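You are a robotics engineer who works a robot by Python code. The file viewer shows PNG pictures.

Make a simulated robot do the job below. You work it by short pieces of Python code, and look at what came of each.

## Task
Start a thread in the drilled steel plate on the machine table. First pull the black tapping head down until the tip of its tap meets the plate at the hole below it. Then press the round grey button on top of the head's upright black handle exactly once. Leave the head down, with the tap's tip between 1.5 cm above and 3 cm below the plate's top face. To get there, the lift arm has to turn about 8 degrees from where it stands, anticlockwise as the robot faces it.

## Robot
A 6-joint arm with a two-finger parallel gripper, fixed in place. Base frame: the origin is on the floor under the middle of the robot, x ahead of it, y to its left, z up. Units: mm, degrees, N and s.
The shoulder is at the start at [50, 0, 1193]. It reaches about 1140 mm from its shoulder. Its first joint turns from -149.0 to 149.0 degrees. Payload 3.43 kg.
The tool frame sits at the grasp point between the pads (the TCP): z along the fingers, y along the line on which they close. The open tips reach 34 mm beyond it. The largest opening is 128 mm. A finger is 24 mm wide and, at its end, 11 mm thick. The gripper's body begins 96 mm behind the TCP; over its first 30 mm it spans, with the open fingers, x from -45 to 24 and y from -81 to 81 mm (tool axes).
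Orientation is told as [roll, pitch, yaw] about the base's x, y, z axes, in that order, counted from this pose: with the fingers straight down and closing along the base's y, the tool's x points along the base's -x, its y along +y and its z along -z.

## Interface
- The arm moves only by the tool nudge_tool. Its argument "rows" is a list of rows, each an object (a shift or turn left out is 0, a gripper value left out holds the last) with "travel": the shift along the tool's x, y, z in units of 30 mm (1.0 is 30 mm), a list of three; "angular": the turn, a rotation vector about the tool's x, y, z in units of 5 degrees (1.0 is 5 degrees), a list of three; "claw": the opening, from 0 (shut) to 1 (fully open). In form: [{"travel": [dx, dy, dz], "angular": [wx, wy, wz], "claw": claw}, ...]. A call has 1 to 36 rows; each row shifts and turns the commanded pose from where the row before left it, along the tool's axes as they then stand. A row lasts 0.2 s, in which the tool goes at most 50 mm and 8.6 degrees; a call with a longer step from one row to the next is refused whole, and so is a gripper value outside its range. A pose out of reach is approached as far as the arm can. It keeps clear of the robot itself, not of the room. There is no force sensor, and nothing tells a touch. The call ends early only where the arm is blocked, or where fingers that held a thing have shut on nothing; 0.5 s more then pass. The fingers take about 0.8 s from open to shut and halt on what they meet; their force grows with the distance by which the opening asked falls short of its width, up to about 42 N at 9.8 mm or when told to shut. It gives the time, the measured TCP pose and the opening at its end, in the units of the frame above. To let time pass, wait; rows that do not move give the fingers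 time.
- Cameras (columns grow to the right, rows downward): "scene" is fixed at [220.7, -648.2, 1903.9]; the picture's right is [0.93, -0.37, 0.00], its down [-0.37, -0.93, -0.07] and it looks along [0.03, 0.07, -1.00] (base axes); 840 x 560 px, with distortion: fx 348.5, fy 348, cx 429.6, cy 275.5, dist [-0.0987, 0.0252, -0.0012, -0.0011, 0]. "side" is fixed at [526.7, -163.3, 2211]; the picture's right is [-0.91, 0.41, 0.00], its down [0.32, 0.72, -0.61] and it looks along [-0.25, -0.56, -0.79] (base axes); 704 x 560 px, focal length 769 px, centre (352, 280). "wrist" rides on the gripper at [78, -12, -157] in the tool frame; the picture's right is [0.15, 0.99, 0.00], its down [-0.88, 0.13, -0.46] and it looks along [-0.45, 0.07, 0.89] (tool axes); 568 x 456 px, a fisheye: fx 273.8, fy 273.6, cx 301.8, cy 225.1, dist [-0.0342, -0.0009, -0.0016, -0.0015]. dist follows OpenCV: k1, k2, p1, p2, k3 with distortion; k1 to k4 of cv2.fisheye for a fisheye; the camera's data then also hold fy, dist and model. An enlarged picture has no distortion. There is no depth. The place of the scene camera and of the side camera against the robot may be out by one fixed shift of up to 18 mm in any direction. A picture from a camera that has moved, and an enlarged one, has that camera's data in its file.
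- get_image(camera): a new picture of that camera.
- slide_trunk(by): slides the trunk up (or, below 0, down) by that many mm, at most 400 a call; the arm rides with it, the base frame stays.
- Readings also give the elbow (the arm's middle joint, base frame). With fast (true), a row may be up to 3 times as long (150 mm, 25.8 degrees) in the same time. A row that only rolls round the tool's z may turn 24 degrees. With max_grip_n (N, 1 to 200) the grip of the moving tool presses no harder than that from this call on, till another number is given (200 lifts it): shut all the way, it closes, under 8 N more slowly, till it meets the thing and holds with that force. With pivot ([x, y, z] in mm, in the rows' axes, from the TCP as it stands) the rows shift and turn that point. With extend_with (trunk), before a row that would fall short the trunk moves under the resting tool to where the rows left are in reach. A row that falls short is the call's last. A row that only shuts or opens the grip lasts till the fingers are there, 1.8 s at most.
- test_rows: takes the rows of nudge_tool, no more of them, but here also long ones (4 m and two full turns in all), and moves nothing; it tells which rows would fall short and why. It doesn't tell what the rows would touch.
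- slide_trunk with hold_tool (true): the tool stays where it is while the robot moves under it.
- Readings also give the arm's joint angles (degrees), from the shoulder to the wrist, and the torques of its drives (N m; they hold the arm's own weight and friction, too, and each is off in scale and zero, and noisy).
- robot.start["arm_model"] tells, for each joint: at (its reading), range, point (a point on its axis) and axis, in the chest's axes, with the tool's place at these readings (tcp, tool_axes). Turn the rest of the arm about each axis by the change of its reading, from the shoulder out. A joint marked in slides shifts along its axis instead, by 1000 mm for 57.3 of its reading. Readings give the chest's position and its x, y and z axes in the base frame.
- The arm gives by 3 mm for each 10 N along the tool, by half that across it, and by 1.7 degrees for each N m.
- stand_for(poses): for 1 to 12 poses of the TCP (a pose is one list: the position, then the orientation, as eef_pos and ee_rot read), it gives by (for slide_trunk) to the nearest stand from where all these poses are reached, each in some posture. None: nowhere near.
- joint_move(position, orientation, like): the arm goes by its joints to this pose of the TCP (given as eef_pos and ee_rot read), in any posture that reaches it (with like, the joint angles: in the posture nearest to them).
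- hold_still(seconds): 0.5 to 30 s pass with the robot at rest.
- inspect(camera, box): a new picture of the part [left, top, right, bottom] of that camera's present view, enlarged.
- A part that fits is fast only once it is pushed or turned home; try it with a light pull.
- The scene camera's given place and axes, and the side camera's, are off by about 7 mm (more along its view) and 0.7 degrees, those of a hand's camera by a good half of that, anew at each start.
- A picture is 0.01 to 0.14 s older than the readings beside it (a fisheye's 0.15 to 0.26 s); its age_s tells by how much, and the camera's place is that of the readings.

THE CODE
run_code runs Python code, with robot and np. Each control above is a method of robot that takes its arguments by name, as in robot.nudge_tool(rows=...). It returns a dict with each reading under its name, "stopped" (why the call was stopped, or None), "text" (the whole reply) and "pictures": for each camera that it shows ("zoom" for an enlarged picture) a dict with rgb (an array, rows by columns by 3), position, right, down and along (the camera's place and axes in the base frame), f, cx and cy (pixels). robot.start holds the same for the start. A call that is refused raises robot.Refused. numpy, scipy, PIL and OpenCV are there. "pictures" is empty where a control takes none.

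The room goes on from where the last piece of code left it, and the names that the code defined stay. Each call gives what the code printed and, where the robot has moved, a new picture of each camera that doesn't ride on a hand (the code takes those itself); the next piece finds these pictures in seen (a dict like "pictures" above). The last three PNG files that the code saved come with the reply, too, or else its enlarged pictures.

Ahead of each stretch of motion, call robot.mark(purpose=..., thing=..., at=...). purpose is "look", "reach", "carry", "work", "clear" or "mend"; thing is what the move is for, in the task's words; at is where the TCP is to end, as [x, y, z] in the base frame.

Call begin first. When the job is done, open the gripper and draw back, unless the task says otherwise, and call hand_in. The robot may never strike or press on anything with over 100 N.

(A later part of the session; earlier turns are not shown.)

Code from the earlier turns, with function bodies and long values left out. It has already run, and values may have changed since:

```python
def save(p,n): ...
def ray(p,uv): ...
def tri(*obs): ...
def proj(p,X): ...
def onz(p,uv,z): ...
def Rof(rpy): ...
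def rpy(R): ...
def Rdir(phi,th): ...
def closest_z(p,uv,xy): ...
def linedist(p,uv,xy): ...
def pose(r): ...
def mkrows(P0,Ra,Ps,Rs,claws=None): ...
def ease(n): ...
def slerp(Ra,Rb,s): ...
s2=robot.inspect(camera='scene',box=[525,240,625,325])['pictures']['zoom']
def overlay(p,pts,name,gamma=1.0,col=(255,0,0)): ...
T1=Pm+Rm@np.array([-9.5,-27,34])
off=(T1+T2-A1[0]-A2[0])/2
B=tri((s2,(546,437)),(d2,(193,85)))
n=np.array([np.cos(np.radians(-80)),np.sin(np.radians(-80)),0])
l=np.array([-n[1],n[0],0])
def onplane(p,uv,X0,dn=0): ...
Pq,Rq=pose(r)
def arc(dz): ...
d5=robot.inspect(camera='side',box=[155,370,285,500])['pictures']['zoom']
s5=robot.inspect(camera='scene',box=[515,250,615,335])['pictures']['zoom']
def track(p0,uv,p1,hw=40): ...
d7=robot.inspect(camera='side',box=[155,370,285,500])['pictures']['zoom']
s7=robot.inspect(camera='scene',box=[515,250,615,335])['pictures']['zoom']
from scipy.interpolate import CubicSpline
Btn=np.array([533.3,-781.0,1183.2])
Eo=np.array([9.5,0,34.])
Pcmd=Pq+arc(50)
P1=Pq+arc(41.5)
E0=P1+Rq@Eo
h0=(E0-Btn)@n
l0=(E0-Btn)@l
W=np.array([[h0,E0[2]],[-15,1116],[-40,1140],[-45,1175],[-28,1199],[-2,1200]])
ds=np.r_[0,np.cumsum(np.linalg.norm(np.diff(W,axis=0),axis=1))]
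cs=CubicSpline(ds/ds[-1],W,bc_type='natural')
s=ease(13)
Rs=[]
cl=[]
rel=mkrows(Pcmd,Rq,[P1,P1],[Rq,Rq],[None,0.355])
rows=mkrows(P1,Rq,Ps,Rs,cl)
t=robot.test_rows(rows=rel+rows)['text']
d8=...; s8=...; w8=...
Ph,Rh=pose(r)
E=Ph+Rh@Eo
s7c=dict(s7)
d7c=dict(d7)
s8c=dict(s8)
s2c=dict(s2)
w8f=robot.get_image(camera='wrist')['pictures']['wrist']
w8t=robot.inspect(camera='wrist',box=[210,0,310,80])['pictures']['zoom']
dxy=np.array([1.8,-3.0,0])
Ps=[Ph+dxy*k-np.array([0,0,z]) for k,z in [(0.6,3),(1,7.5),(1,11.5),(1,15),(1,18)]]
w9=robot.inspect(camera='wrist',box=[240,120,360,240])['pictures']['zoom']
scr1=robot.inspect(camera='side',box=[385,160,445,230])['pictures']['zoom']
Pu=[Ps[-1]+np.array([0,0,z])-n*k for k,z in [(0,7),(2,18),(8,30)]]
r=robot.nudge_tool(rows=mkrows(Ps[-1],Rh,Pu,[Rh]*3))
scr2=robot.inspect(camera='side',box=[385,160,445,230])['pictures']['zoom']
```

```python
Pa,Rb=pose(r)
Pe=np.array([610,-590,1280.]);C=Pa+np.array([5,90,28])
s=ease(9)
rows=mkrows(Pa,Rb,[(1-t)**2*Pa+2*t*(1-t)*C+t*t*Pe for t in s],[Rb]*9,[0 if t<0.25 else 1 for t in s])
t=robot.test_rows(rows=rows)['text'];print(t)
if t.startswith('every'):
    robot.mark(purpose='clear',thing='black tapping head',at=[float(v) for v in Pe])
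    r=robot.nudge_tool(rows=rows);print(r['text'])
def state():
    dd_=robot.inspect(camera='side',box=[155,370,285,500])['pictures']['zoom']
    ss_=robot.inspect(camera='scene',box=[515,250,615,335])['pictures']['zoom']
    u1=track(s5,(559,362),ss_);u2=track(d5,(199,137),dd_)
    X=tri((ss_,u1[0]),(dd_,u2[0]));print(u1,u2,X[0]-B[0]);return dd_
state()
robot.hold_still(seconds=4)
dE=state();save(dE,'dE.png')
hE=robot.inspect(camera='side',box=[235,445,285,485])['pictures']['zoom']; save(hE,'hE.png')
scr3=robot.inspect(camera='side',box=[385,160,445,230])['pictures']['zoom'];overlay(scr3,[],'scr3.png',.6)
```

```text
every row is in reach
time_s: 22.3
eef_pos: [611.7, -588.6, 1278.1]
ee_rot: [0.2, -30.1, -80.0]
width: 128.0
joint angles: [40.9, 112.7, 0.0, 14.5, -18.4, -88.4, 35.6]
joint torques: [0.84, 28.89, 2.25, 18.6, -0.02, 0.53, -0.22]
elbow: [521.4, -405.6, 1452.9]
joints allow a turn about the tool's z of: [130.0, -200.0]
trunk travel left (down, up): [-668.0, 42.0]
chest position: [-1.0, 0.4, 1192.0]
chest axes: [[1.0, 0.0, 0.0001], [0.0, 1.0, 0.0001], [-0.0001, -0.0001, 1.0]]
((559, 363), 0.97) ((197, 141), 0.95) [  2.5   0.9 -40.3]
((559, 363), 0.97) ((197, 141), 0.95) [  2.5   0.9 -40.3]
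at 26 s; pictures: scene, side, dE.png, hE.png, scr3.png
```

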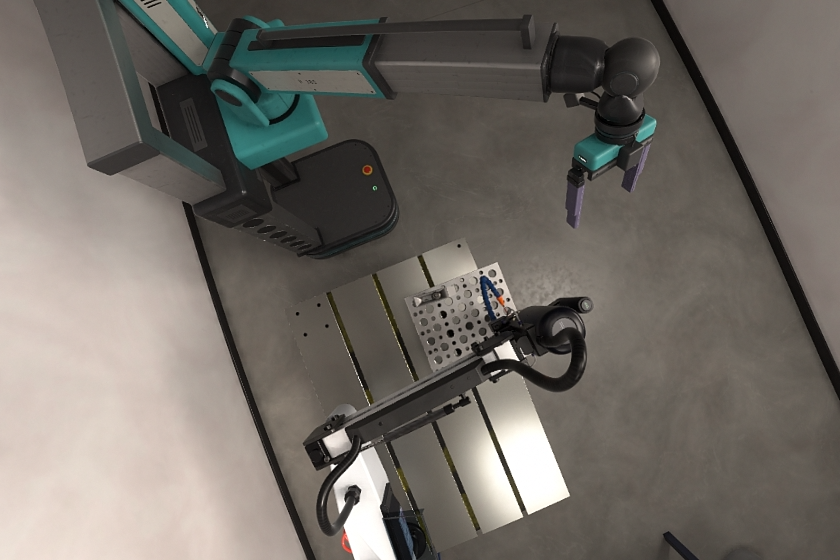

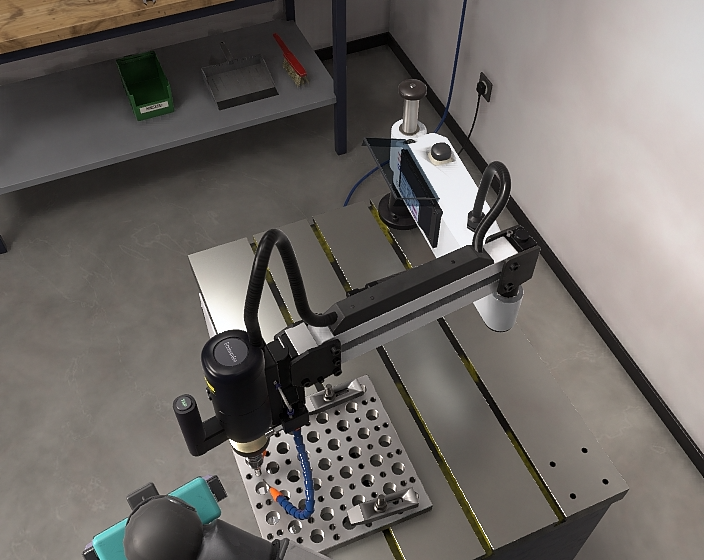

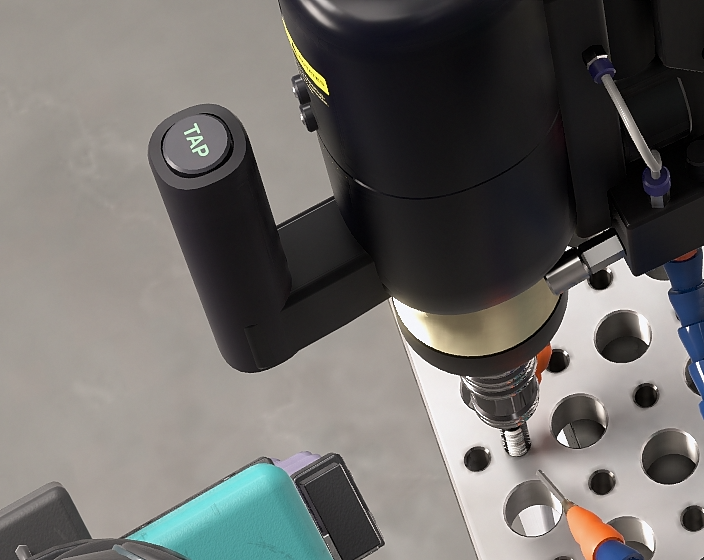

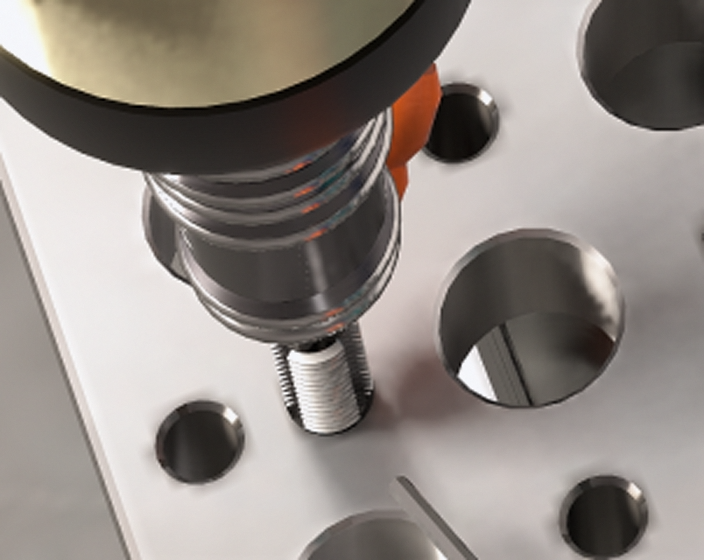

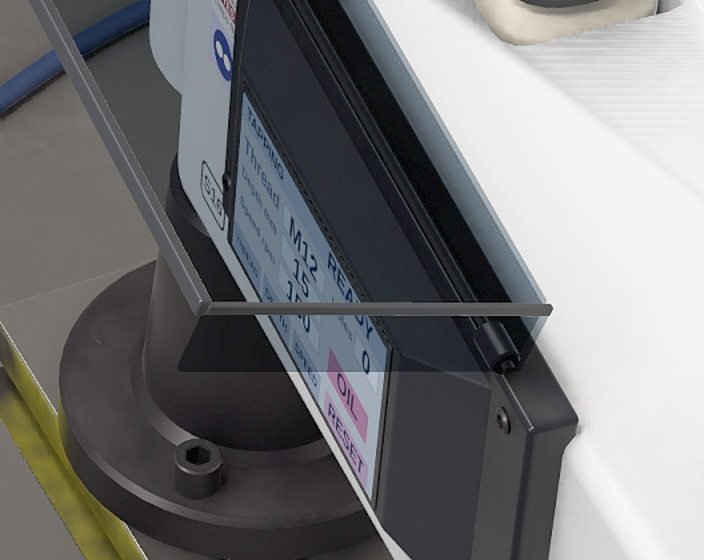

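Request:
hand_in()

```text
Handed in.
```

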